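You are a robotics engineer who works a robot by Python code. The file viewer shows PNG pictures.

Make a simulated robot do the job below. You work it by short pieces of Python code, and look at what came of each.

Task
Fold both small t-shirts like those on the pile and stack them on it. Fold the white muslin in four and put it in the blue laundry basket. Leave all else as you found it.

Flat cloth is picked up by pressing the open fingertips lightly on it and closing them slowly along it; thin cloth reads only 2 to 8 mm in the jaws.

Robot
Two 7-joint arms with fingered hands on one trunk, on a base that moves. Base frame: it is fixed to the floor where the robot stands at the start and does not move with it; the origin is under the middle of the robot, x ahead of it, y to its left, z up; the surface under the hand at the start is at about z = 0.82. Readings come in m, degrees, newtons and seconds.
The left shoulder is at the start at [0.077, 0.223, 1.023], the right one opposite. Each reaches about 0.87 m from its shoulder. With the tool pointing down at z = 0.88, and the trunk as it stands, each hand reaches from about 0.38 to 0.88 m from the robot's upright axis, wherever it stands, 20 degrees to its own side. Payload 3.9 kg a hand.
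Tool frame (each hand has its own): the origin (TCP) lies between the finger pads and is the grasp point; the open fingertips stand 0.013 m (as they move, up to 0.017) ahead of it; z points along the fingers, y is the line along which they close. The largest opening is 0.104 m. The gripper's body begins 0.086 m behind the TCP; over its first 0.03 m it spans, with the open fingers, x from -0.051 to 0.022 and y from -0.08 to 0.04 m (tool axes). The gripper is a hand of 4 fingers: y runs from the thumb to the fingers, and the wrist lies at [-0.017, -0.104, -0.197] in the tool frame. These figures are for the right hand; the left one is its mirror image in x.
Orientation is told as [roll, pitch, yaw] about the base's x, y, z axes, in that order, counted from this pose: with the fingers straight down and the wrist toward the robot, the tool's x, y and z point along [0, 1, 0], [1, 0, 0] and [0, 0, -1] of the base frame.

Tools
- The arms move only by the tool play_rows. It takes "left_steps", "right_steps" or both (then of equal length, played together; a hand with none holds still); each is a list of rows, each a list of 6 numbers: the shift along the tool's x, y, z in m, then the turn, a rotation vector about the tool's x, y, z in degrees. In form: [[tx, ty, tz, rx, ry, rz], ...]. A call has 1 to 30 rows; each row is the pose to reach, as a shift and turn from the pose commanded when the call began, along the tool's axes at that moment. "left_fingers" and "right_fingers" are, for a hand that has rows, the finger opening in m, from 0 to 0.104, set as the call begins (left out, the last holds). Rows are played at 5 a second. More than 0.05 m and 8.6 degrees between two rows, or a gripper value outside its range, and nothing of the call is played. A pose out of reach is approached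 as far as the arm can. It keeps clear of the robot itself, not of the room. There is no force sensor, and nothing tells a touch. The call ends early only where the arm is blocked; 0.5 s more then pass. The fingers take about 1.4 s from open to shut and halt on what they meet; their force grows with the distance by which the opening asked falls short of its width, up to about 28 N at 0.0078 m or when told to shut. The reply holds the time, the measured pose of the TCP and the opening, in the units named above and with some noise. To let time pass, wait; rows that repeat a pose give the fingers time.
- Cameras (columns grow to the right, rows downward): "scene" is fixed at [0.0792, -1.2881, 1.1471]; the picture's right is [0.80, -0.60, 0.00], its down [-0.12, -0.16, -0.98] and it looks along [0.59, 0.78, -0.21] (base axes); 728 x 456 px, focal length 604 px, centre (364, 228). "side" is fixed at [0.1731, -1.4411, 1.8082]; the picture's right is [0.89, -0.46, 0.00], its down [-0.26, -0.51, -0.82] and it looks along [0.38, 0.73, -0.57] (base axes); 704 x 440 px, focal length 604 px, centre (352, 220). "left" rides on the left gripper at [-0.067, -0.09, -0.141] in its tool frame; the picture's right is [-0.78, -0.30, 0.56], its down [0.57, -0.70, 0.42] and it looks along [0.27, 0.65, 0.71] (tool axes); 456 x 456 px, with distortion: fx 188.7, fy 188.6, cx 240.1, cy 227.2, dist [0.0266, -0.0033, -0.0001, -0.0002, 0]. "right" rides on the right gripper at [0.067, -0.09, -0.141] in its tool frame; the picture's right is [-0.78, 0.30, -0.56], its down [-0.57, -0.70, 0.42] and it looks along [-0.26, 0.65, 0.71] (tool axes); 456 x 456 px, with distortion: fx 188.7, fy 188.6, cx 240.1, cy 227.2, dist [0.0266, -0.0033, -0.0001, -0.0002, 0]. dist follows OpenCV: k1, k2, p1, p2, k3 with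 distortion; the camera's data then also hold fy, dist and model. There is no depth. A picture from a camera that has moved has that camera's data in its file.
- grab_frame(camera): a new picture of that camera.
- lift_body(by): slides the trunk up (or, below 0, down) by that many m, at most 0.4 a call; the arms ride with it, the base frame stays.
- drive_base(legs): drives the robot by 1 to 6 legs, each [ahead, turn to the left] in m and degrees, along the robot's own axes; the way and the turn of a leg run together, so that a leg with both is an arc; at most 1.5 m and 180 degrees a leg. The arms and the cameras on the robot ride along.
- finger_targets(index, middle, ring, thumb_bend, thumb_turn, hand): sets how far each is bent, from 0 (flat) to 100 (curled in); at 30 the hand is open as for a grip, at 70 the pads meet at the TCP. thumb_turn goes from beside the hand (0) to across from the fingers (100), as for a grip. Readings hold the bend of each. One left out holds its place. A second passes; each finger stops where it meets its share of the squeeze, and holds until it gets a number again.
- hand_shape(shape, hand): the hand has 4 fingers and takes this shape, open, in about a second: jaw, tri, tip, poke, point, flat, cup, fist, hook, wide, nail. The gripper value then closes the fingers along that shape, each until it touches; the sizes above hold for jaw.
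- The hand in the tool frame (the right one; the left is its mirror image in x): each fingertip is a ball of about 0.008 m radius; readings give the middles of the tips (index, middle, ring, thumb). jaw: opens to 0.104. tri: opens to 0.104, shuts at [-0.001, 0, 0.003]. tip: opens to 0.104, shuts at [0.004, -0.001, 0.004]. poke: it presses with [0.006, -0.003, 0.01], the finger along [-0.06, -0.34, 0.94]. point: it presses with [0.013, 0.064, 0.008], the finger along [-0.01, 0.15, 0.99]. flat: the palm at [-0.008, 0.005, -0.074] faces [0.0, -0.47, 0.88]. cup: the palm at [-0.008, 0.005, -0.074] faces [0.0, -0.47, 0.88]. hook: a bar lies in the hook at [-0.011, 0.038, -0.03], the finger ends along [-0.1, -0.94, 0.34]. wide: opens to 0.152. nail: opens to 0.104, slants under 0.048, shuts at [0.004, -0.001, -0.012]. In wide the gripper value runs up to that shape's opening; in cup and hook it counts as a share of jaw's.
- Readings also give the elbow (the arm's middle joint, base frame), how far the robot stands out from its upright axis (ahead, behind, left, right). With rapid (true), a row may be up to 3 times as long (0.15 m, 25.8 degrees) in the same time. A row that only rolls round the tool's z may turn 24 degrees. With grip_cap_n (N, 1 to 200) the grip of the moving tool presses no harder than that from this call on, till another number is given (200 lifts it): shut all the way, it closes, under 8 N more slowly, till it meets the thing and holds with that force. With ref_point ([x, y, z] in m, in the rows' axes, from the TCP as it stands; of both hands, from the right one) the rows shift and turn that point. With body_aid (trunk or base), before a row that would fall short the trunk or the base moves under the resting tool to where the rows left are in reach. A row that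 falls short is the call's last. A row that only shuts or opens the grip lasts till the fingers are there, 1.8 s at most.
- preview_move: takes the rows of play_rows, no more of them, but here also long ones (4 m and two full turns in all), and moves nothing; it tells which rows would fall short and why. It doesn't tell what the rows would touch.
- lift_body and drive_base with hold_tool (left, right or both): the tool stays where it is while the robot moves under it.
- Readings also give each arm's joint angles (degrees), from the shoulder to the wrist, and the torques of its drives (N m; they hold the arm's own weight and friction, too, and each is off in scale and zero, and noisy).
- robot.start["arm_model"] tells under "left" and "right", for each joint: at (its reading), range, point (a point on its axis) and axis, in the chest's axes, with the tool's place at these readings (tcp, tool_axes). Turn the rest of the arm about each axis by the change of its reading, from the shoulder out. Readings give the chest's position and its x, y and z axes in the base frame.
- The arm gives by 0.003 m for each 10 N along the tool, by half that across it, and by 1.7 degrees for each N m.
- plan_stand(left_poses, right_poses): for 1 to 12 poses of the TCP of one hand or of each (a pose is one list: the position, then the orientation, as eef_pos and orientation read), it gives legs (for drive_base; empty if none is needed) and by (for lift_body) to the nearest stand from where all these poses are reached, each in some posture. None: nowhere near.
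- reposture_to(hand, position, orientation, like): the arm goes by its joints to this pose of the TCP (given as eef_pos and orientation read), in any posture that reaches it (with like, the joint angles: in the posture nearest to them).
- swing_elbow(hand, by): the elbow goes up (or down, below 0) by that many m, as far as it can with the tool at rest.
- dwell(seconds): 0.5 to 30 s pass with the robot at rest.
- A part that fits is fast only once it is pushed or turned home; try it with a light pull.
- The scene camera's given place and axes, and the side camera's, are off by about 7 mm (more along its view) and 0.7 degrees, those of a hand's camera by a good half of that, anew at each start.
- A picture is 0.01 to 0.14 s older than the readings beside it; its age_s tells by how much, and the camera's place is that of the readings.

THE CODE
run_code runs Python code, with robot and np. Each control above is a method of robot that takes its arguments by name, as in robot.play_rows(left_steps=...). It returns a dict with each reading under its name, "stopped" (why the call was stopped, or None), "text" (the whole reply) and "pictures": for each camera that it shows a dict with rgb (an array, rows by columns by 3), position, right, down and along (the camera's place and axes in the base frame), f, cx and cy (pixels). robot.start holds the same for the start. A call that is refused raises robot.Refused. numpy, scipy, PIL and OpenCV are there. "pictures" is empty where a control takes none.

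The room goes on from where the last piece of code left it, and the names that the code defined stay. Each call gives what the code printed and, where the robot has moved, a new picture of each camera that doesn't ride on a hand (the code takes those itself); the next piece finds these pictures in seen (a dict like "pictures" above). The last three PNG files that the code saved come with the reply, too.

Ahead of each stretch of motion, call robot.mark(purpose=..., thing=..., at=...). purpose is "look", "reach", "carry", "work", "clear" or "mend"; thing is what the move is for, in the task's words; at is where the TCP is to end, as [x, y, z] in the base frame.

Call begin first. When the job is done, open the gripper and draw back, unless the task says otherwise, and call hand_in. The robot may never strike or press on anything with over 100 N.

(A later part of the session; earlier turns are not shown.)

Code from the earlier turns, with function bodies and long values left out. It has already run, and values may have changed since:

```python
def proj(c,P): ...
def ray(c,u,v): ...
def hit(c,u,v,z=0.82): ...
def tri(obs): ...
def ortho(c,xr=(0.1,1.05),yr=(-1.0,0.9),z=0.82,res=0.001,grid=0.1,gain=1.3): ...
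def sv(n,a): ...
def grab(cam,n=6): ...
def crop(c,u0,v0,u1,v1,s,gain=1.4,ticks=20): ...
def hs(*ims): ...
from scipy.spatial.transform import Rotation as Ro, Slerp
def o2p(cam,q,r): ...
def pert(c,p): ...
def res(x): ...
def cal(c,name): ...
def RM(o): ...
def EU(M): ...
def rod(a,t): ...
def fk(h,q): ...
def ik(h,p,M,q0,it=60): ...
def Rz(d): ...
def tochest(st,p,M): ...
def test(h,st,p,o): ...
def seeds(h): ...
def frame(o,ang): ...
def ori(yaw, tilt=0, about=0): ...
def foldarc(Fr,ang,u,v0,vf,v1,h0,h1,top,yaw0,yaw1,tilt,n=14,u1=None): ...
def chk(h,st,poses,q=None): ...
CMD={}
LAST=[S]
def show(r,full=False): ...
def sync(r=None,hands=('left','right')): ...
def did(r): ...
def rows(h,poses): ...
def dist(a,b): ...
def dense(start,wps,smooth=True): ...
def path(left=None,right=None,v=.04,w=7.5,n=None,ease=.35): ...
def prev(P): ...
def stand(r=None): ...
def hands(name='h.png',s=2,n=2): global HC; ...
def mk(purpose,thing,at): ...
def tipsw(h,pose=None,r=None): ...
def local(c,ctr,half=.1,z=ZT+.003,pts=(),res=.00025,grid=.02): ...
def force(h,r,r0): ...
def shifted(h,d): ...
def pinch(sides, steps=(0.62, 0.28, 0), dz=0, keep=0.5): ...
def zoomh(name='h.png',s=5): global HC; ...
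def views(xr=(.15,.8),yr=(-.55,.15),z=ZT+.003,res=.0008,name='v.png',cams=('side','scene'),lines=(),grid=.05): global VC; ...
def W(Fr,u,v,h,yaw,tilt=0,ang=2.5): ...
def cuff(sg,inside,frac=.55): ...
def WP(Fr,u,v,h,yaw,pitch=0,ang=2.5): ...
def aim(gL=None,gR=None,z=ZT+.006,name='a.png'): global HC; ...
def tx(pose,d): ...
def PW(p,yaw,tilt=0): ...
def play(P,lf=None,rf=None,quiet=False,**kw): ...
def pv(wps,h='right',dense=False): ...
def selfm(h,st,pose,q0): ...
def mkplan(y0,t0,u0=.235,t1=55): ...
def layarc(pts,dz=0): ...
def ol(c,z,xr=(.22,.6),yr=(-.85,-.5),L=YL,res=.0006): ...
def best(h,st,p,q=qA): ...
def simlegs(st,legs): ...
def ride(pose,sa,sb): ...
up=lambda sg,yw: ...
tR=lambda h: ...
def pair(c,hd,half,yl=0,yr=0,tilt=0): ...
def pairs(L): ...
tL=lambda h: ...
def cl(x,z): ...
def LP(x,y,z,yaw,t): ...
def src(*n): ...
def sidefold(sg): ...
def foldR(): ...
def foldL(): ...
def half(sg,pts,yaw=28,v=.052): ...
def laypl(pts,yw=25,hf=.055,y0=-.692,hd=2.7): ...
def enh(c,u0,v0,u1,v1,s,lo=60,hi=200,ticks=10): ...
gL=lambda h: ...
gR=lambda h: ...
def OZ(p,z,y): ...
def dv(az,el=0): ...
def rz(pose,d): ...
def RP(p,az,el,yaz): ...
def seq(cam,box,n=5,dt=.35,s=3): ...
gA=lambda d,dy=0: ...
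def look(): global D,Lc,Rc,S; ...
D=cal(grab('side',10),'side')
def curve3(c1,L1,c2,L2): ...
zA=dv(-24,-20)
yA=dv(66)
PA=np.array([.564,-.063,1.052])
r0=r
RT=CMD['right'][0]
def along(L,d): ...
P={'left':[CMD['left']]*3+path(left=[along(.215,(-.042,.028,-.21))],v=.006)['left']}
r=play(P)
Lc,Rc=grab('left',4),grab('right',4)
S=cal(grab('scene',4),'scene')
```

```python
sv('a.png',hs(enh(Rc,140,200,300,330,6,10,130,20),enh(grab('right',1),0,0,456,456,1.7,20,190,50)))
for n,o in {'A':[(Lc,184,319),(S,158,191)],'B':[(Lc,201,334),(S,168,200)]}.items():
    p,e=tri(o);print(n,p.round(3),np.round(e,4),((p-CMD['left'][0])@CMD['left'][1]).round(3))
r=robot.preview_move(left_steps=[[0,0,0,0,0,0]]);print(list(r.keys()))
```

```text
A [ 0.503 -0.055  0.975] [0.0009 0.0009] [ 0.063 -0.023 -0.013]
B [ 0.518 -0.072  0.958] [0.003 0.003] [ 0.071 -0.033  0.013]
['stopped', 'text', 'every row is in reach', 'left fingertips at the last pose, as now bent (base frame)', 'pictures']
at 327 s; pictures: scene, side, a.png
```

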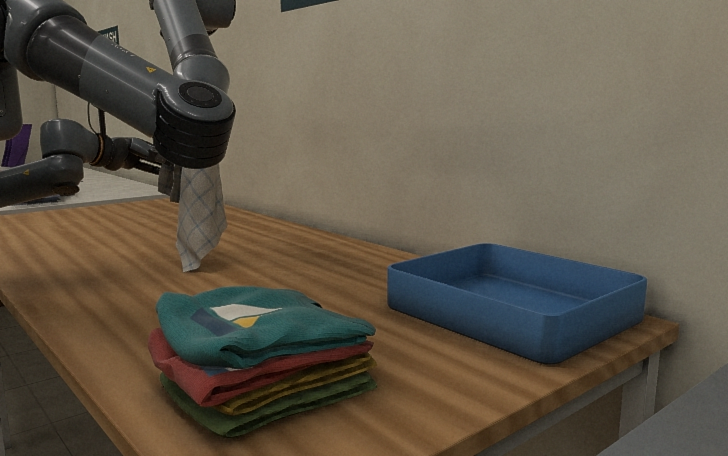

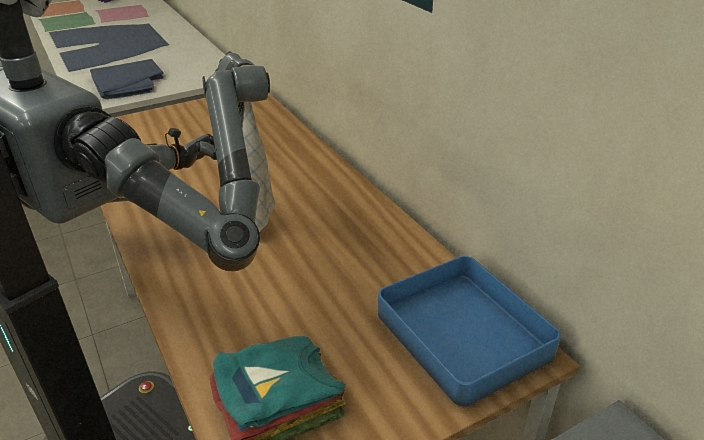

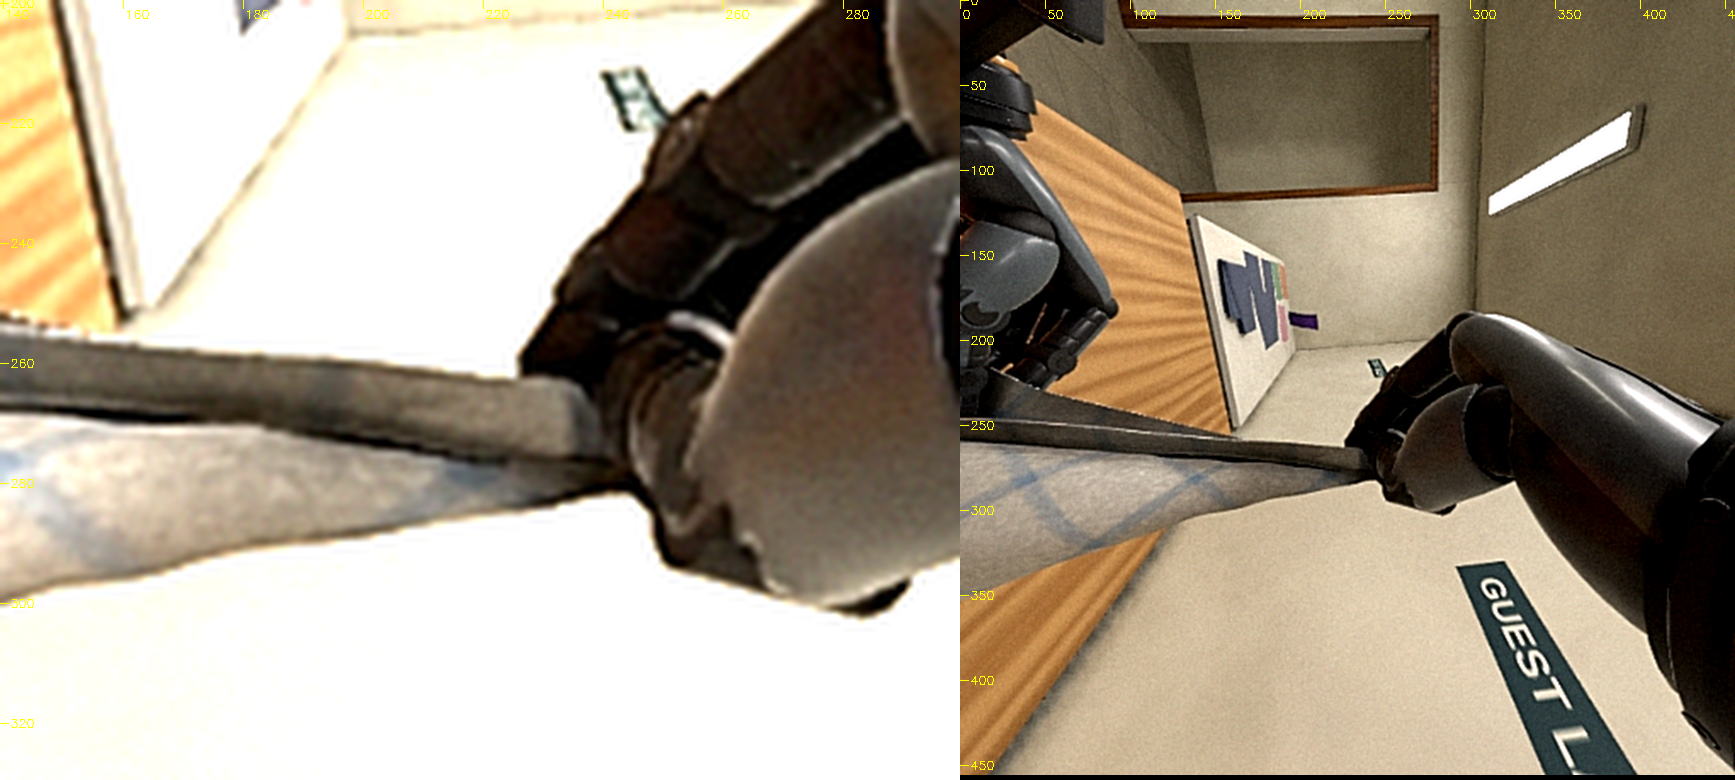

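```python
r=play(path(left=[along(.243,(-.042,.028,-.21))],v=.007),grip_cap_n=1);print(force('left',r,r0),force('right',r,r0),r['left_fingertips'])
Lc,Rc=grab('left',4),grab('right',4);S=cal(grab('scene',4),'scene')
sv('a.png',hs(enh(Lc,170,170,350,350,5,30,190,20),enh(Rc,140,200,300,330,5,10,130,20)))
sv('b.png',enh(S,130,140,245,275,6,20,150,10))
```

```text
t=328.6 stopped: None chest [ 0.078 -0.157  1.264] base [0.0763, -0.158, 22.1]
left p=[0.5376, -0.0446, 1.0055] o=[-70.2, 0.3, 65.8] w=0.0000 elbow=[0.04 0.13 0.98] err(mm)=[-0.1 -1.1  3.8]
right p=[0.5844, -0.0754, 1.2388] o=[-53.9, -23.0, 122.1] w=0.0021 elbow=[ 0.39 -0.54  1.13] err(mm)=[-0.6 -0.4  0.8]
[ 2.2 -3.   5.9] [-1.2  0.3 -4.1] [[-0.0072, 0.0019, 0.0029], [0.0112, 0.0024, 0.0042], [0.0295, 0.0012, -0.0003], [-0.0003, -0.0116, 0.0041]]
at 329 s; pictures: scene, side, a.png, b.png
```

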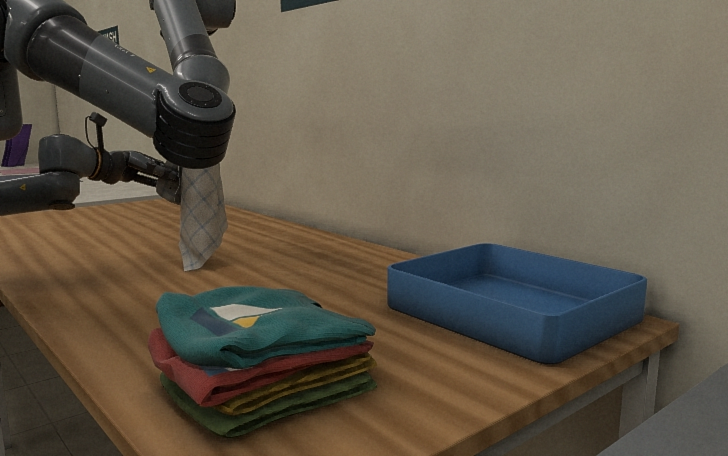

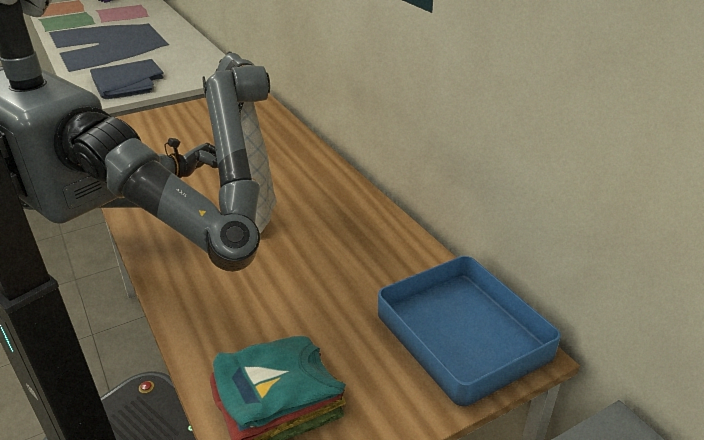

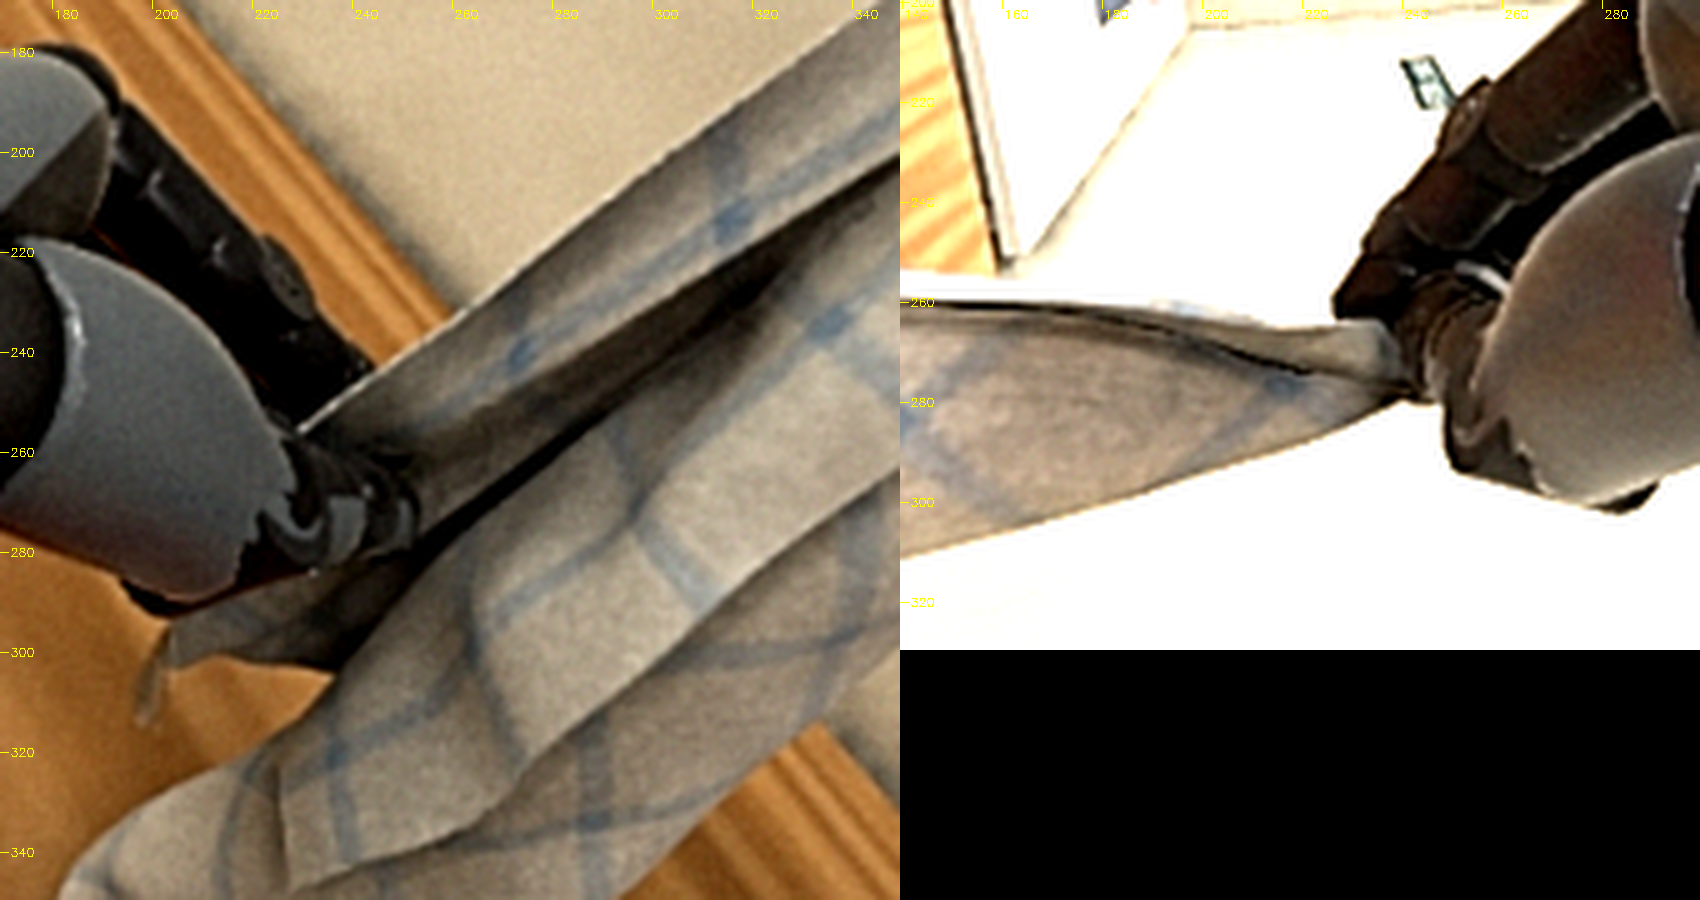

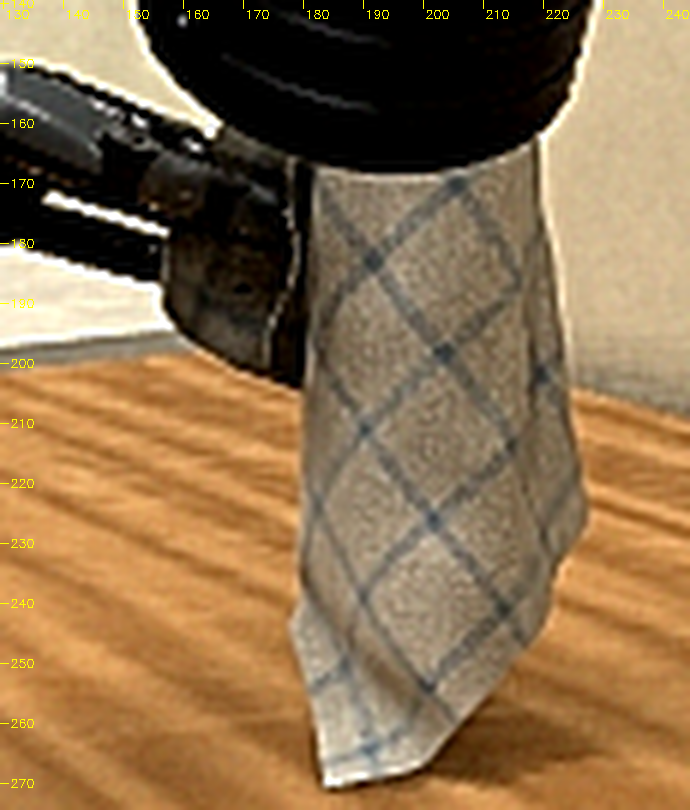

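```python
import inspect
show(LAST[0],True)
look()
sv('c.png',hs(crop(S,60,80,420,330,3,1.3,20),crop(D,100,80,420,330,3,1.3,20)))
```

```text
t=328.6 stopped: None chest [ 0.078 -0.157  1.264] base [0.0763, -0.158, 22.1]
left p=[0.5376, -0.0446, 1.0055] o=[-70.2, 0.3, 65.8] w=0.0000 elbow=[0.04 0.13 0.98] err(mm)=[-0.1 -1.1  3.8]
   q [-1.8, 15.3, -59.7, 113.1, -58.9, -58.5, 146.6] 
   tau [3.54, -1.58, 1.52, 7.8, -0.74, -0.09, -0.23] 
   tips [[-0.0072, 0.0019, 0.0029], [0.0112, 0.0024, 0.0042], [0.0295, 0.0012, -0.0003], [-0.0003, -0.0116, 0.0041]] [70.0, 71.0, 72.0, 70.0, 100.0]
right p=[0.5844, -0.0754, 1.2388] o=[-53.9, -23.0, 122.1] w=0.0021 elbow=[ 0.39 -0.54  1.13] err(mm)=[-0.6 -0.4  0.8]
   q [11.5, 58.7, 6.4, 143.1, 88.4, -46.6, -52.5] 
   tau [10.14, 6.03, 7.78, 1.69, -0.89, 2.2, -0.06] 
   tips [[0.0074, 0.0049, 0.0017], [-0.0113, 0.0116, 0.0052], [-0.0298, 0.0035, -0.0008], [-0.0036, 0.0061, -0.0035]] [71.0, 66.0, 71.0, 75.0, 100.0]
at 329 s; pictures: a.png, b.png
```

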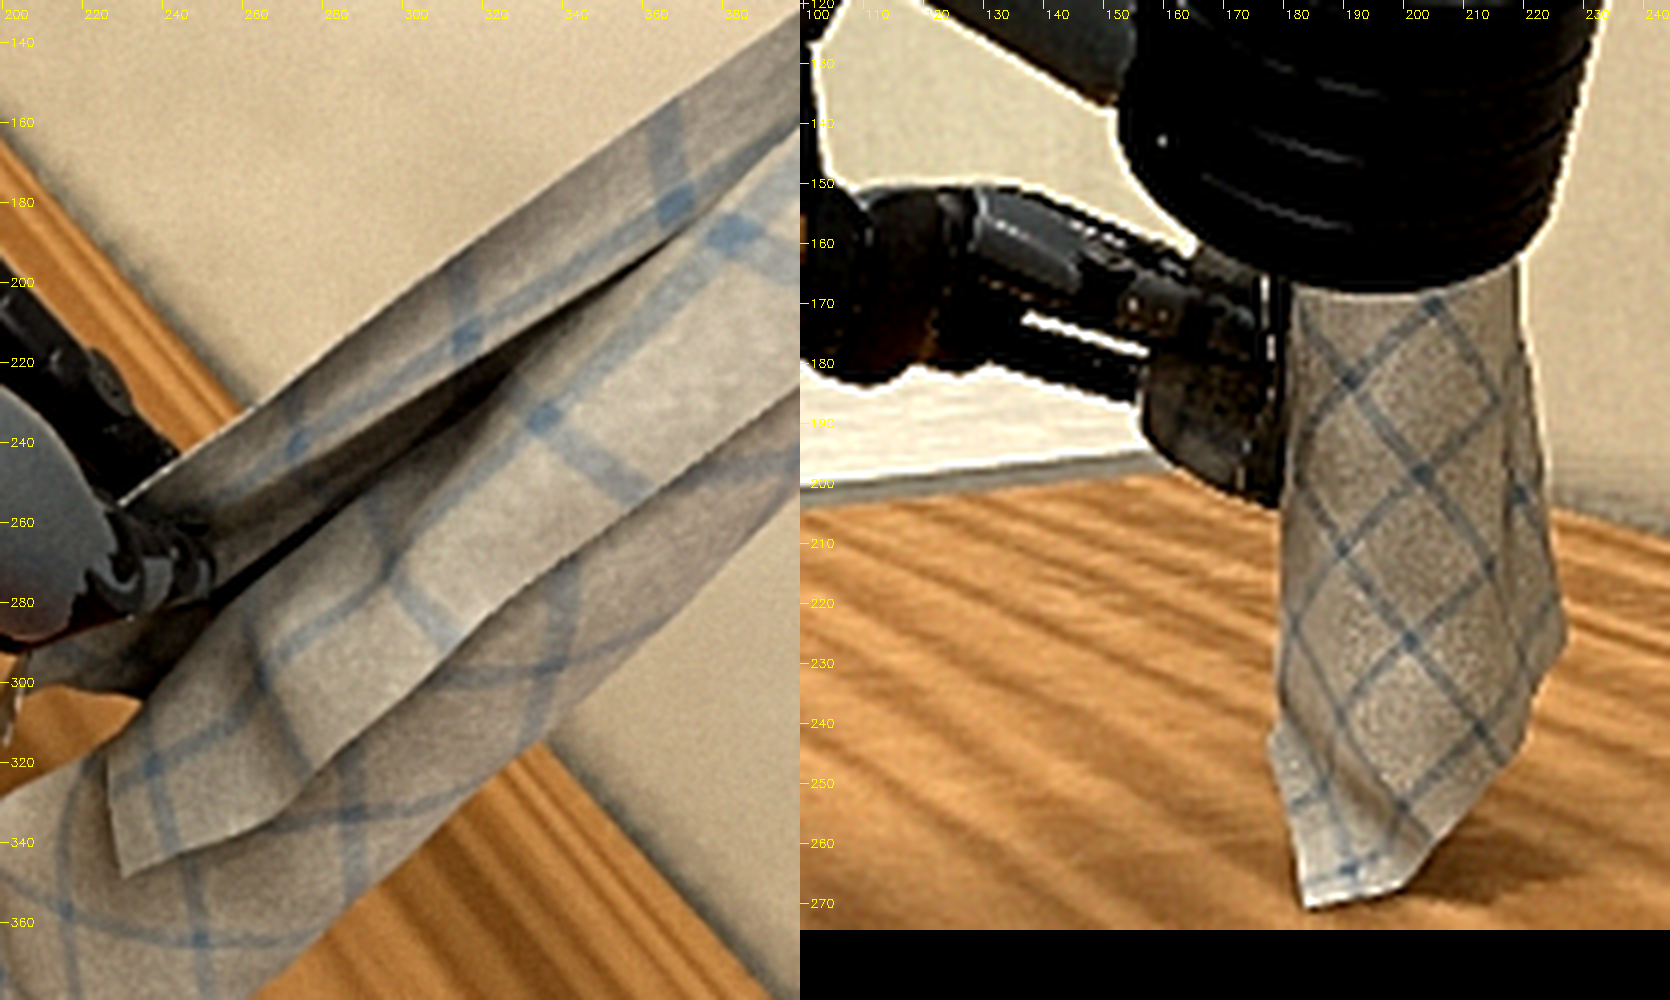

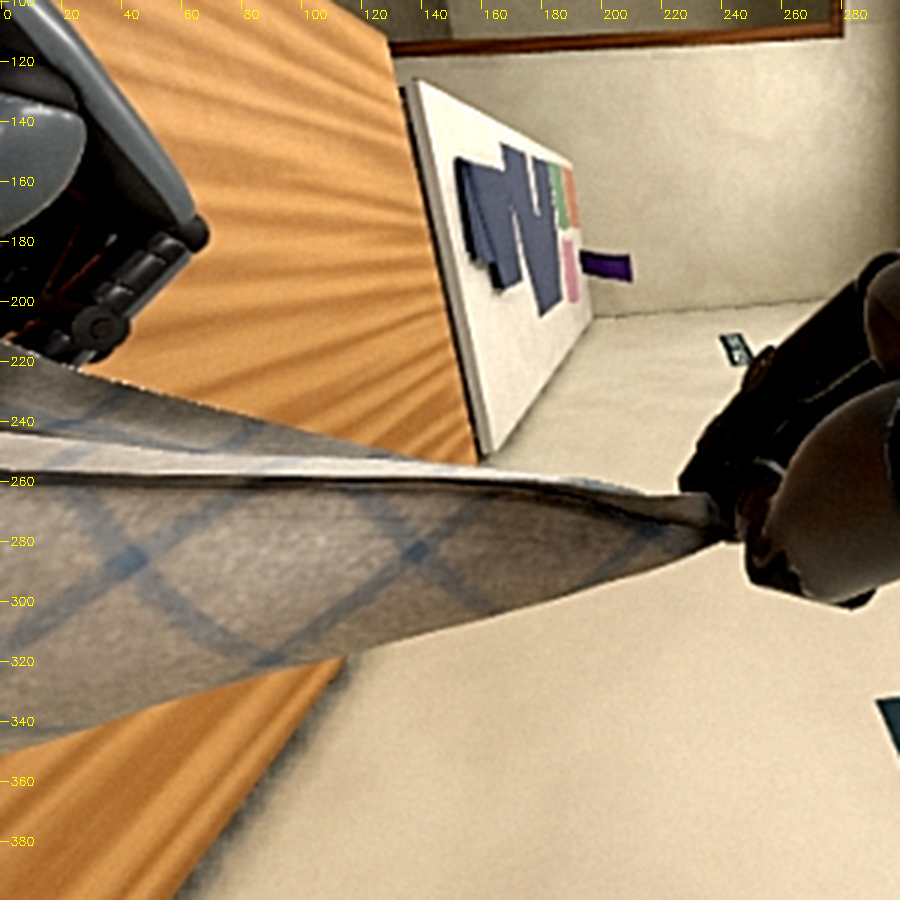

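```python
show(LAST[0])
sv('c.png',hs(crop(S,60,60,420,330,3,1.3,20),crop(D,100,60,420,330,3,1.3,20)))
hands()
```

```text
t=328.6 stopped: None chest [ 0.078 -0.157  1.264] base [0.0763, -0.158, 22.1]
left p=[0.5376, -0.0446, 1.0055] o=[-70.2, 0.3, 65.8] w=0.0000 elbow=[0.04 0.13 0.98] err(mm)=[-0.1 -1.1  3.8]
right p=[0.5844, -0.0754, 1.2388] o=[-53.9, -23.0, 122.1] w=0.0021 elbow=[ 0.39 -0.54  1.13] err(mm)=[-0.6 -0.4  0.8]
at 329 s; pictures: h.png
```

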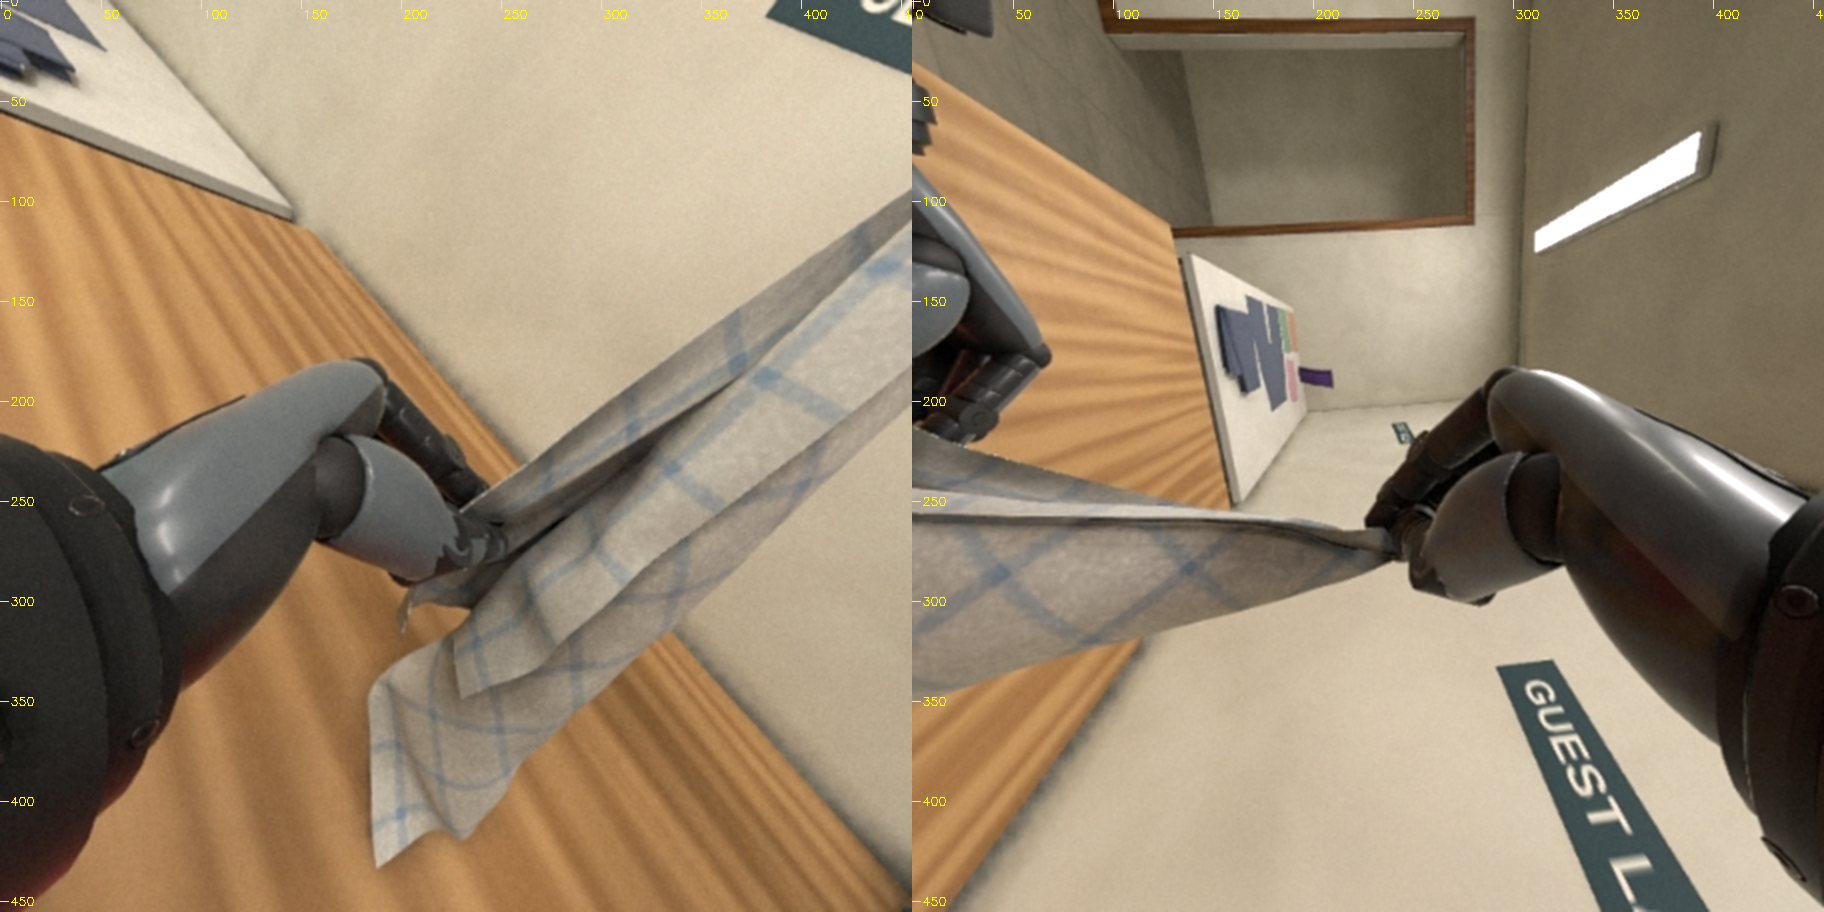

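```python
sv('c.png',hs(crop(S,60,60,420,330,2.5,1.3,20),crop(D,100,60,420,330,2.5,1.3,20)))
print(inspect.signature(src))
print(CMD)
```

```text
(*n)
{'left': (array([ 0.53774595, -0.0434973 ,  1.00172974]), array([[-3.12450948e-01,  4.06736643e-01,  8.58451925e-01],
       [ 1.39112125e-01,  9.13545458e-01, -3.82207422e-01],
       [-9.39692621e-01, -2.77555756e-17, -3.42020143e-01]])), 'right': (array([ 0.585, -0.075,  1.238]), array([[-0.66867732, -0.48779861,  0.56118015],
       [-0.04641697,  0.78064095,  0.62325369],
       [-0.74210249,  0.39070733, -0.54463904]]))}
at 329 s; pictures: c.png
```

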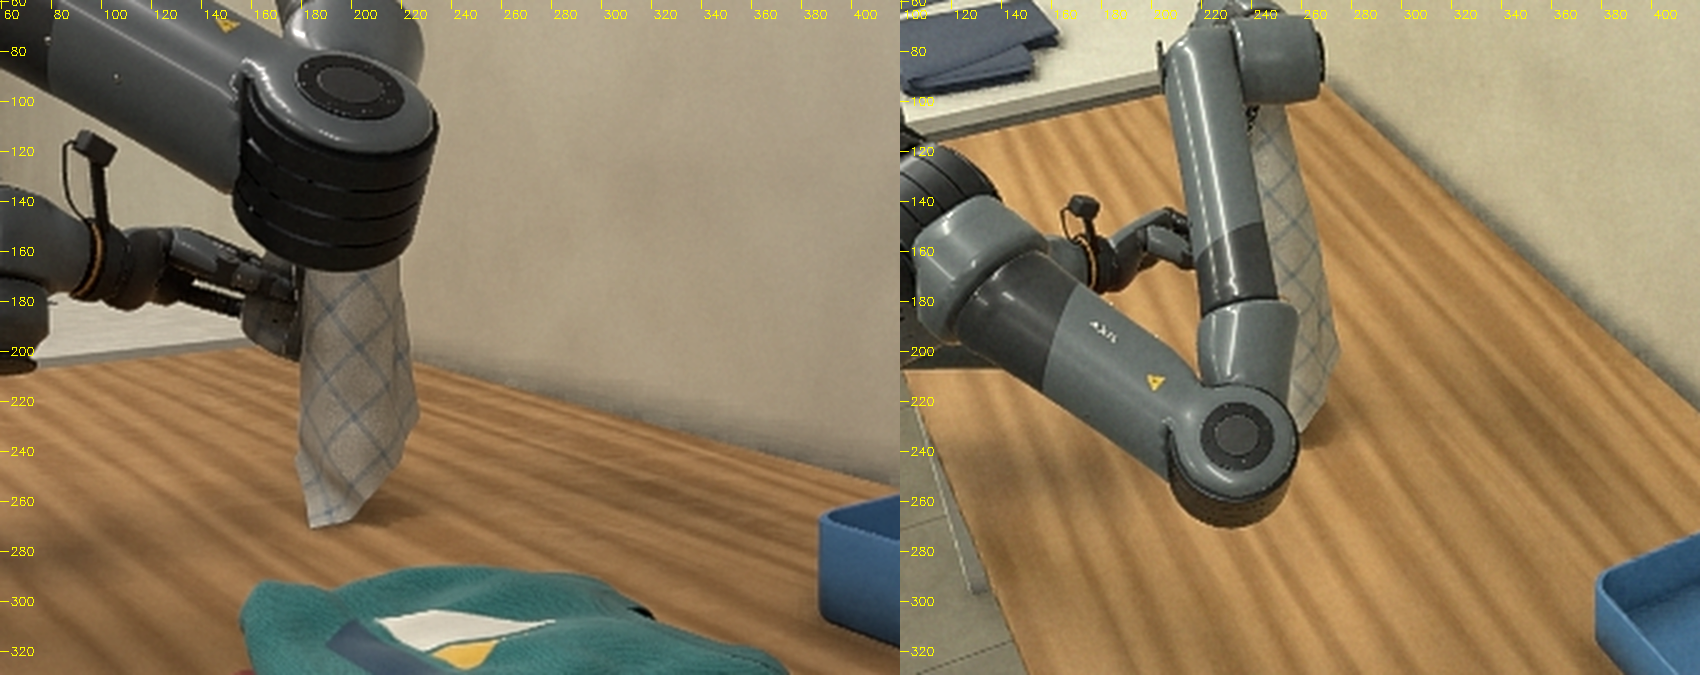

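```python
def slerp(A,B,s): return Slerp([0,1],Ro.from_matrix([A,B]))(s).as_matrix()
hdM=2.4
def spread(c,gl,gr,L=.232,n=6,bump=.035):
    (pl,Ml),(pr,Mr)=CMD['left'],CMD['right'];m0=(pl+pr)/2;d0=(pr-pl);L0=np.linalg.norm(d0);d0=d0/L0;d1=dv(hdM-90);out={'left':[],'right':[]}
    om=np.arccos(d0@d1)
    for s in np.arange(1,n+1)/n:
        d=(np.sin((1-s)*om)*d0+np.sin(s*om)*d1)/np.sin(om);m=m0+(np.array(c)-m0)*s+[0,0,bump*np.sin(np.pi*s)]
        l=L if s>.99 else min(L0,L-.006)
        out['left'].append((m-d*l/2,slerp(Ml,gl,s)));out['right'].append((m+d*l/2,slerp(Mr,gr,s)))
    return out
for gr in (RP((0,0,0),48,-45,112),RP((0,0,0),60,-45,122),RP((0,0,0),40,-55,100)):
    Wp=spread((.72,-.04,1.145),ori(hdM,-35,hdM+90),gr[1]);P=path(**Wp,v=.03,w=7);print(len(P['left']),gr[1].round(2).T);prev(P)
```

```text
12 [[-0.81 -0.05 -0.58]
 [-0.34  0.85  0.4 ]
 [ 0.47  0.53 -0.71]]
preview: every row is in reach
left fingertips at the last pose, as now bent (base frame): [[0.719, 0.068, 1.144], [0.718, 0.086, 1.144], [0.714, 0.104, 1.147], [0.708, 0.075, 1.137]]
right fingertips at the last pose, as now bent (base frame): [[0.718, -0.152, 1.143], [0.731, -0.144, 1.154], [0.747, -0.152, 1.166], [0.723, -0.154, 1.154]]
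12 [[-0.8  -0.19 -0.57]
 [-0.48  0.77  0.42]
 [ 0.35  0.61 -0.71]]
preview: every row is in reach
left fingertips at the last pose, as now bent (base frame): [[0.719, 0.068, 1.144], [0.718, 0.086, 1.144], [0.714, 0.104, 1.147], [0.708, 0.075, 1.137]]
right fingertips at the last pose, as now bent (base frame): [[0.717, -0.153, 1.144], [0.729, -0.143, 1.155], [0.746, -0.148, 1.165], [0.722, -0.154, 1.154]]
12 [[-0.88  0.01 -0.47]
 [-0.16  0.93  0.33]
 [ 0.44  0.37 -0.82]]
preview: every row is in reach
left fingertips at the last pose, as now bent (base frame): [[0.719, 0.068, 1.144], [0.718, 0.086, 1.144], [0.714, 0.104, 1.147], [0.708, 0.075, 1.137]]
right fingertips at the last pose, as now bent (base frame): [[0.718, -0.152, 1.144], [0.734, -0.144, 1.152], [0.75, -0.154, 1.162], [0.724, -0.153, 1.153]]
at 329 s; pictures: scene, side
```

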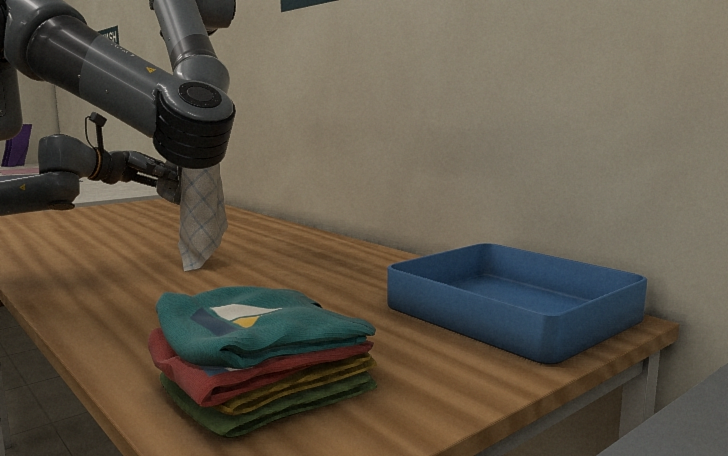

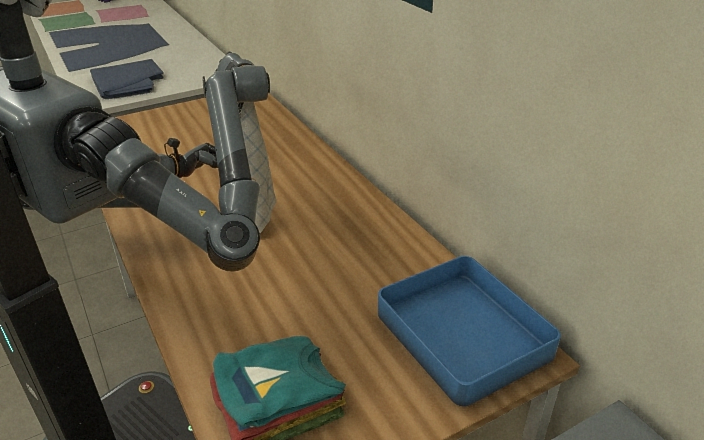

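```python
mk('work','spread white muslin between both hands',(.72,-.156,1.145))
r=play({'left':[along(.241,(-.042,.028,-.21)),along(.238,(-.042,.028,-.21))]},lf=0,grip_cap_n=200,quiet=True)
print(r['left_fingertips'],r['left_joint torques'])
Wp=spread((.72,-.04,1.145),ori(hdM,-35,hdM+90),RP((0,0,0),55,-45,118)[1]);P=path(**Wp,v=.024,w=6)
r=play(P);print(r['left_fingertips'])
hands()
S=cal(grab('scene',2),'scene');D=cal(grab('side',2),'side')
sv('c.png',hs(crop(S,140,60,400,300,3,1.3,20),crop(D,180,40,420,280,3,1.3,20)))
```

```text
[[-0.0072, 0.0024, 0.0041], [0.0114, 0.0011, 0.0049], [0.0295, 0.0012, -0.0003], [0.0, -0.0081, 0.0035]] [4.86, -2.4, 1.59, 9.15, -0.95, 0.01, -0.21]
t=333.9 stopped: None chest [ 0.078 -0.157  1.264] base [0.0763, -0.158, 22.1]
left p=[0.715, 0.0757, 1.1462] o=[-0.2, -35.1, 2.7] w=0.0000 elbow=[0.25 0.28 1.15] err(mm)=[-0.1 -0.2  1.2]
right p=[0.7242, -0.1575, 1.1471] o=[-39.0, -24.4, 118.0] w=0.0020 elbow=[ 0.41 -0.51  1.12] err(mm)=[-0.7 -1.6  2.1]
[[-0.0071, 0.001, 0.0037], [0.0111, 0.0022, 0.0041], [0.0295, 0.0012, -0.0003], [0.0017, -0.0067, 0.0022]]
at 335 s; pictures: scene, side, h.png, c.png
```

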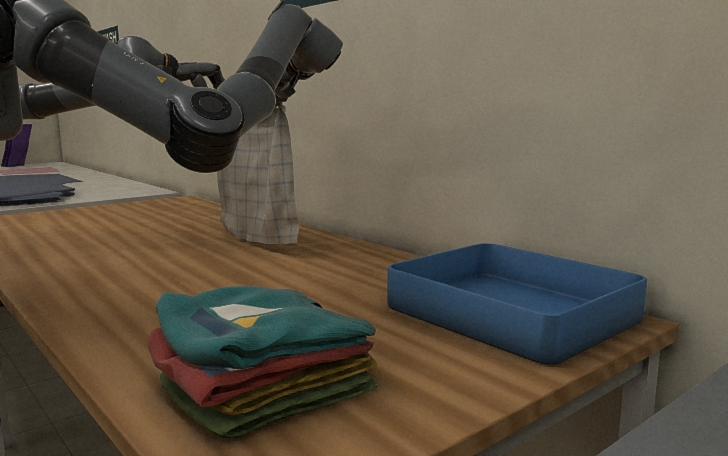

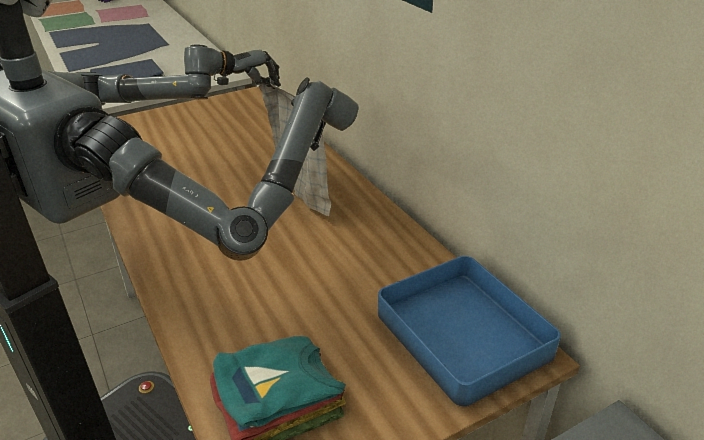

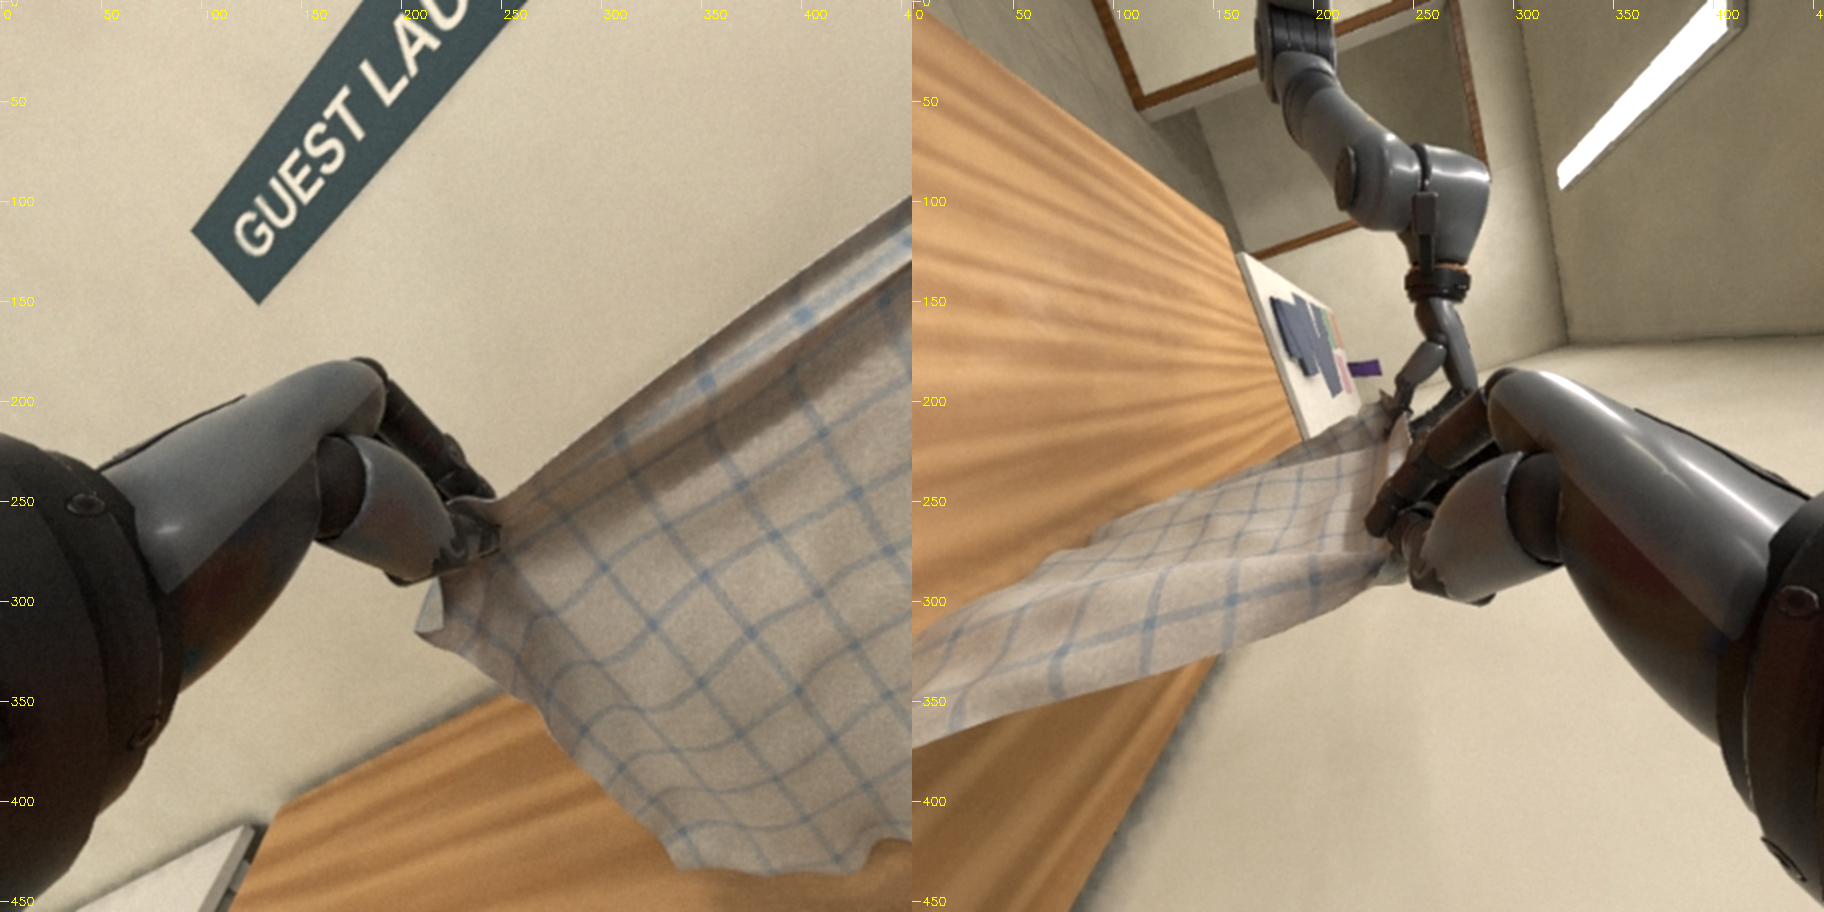

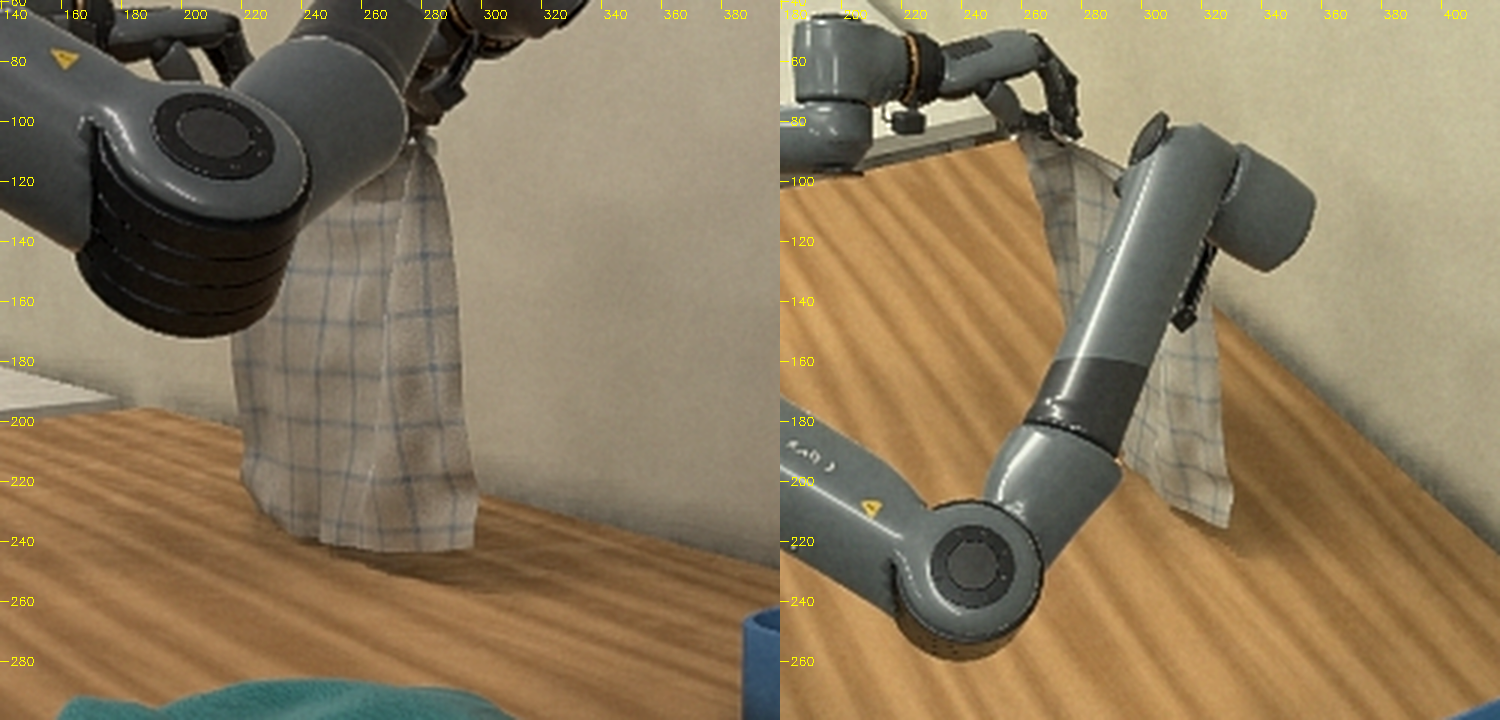

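```python
HC={k:grab(k,3) for k in('left','right')};Lc,Rc=HC['left'],HC['right'];S=cal(grab('scene',3),'scene');D=cal(grab('side',3),'side')
sv('c.png',hs(enh(S,200,80,320,260,5,20,150,10),enh(D,240,70,350,230,5,20,170,10)))
sv('a.png',hs(enh(Lc,180,220,300,340,7,30,190,20),enh(Rc,170,180,290,320,6,10,170,20)))
print(tri([(S,297,242),(D,329,215)]),tri([(S,220,216),(Lc,338,433)]),tri([(Lc,207,315),(D,256,86),(Rc,234,196)]))
```

```text
(array([ 0.74955234, -0.18990825,  0.85602502]), [np.float64(5.517971905206519e-05), np.float64(5.517971905182089e-05)]) (array([0.7203081 , 0.13136291, 0.86987776]), [np.float64(0.0002293969363882189), np.float64(0.0002293969363882944)]) (array([0.67524465, 0.1074183 , 1.14023332]), [np.float64(0.002001844093616436), np.float64(0.0032503671871431886), np.float64(0.0018406257645731344)])
at 336 s; pictures: c.png, a.png
```

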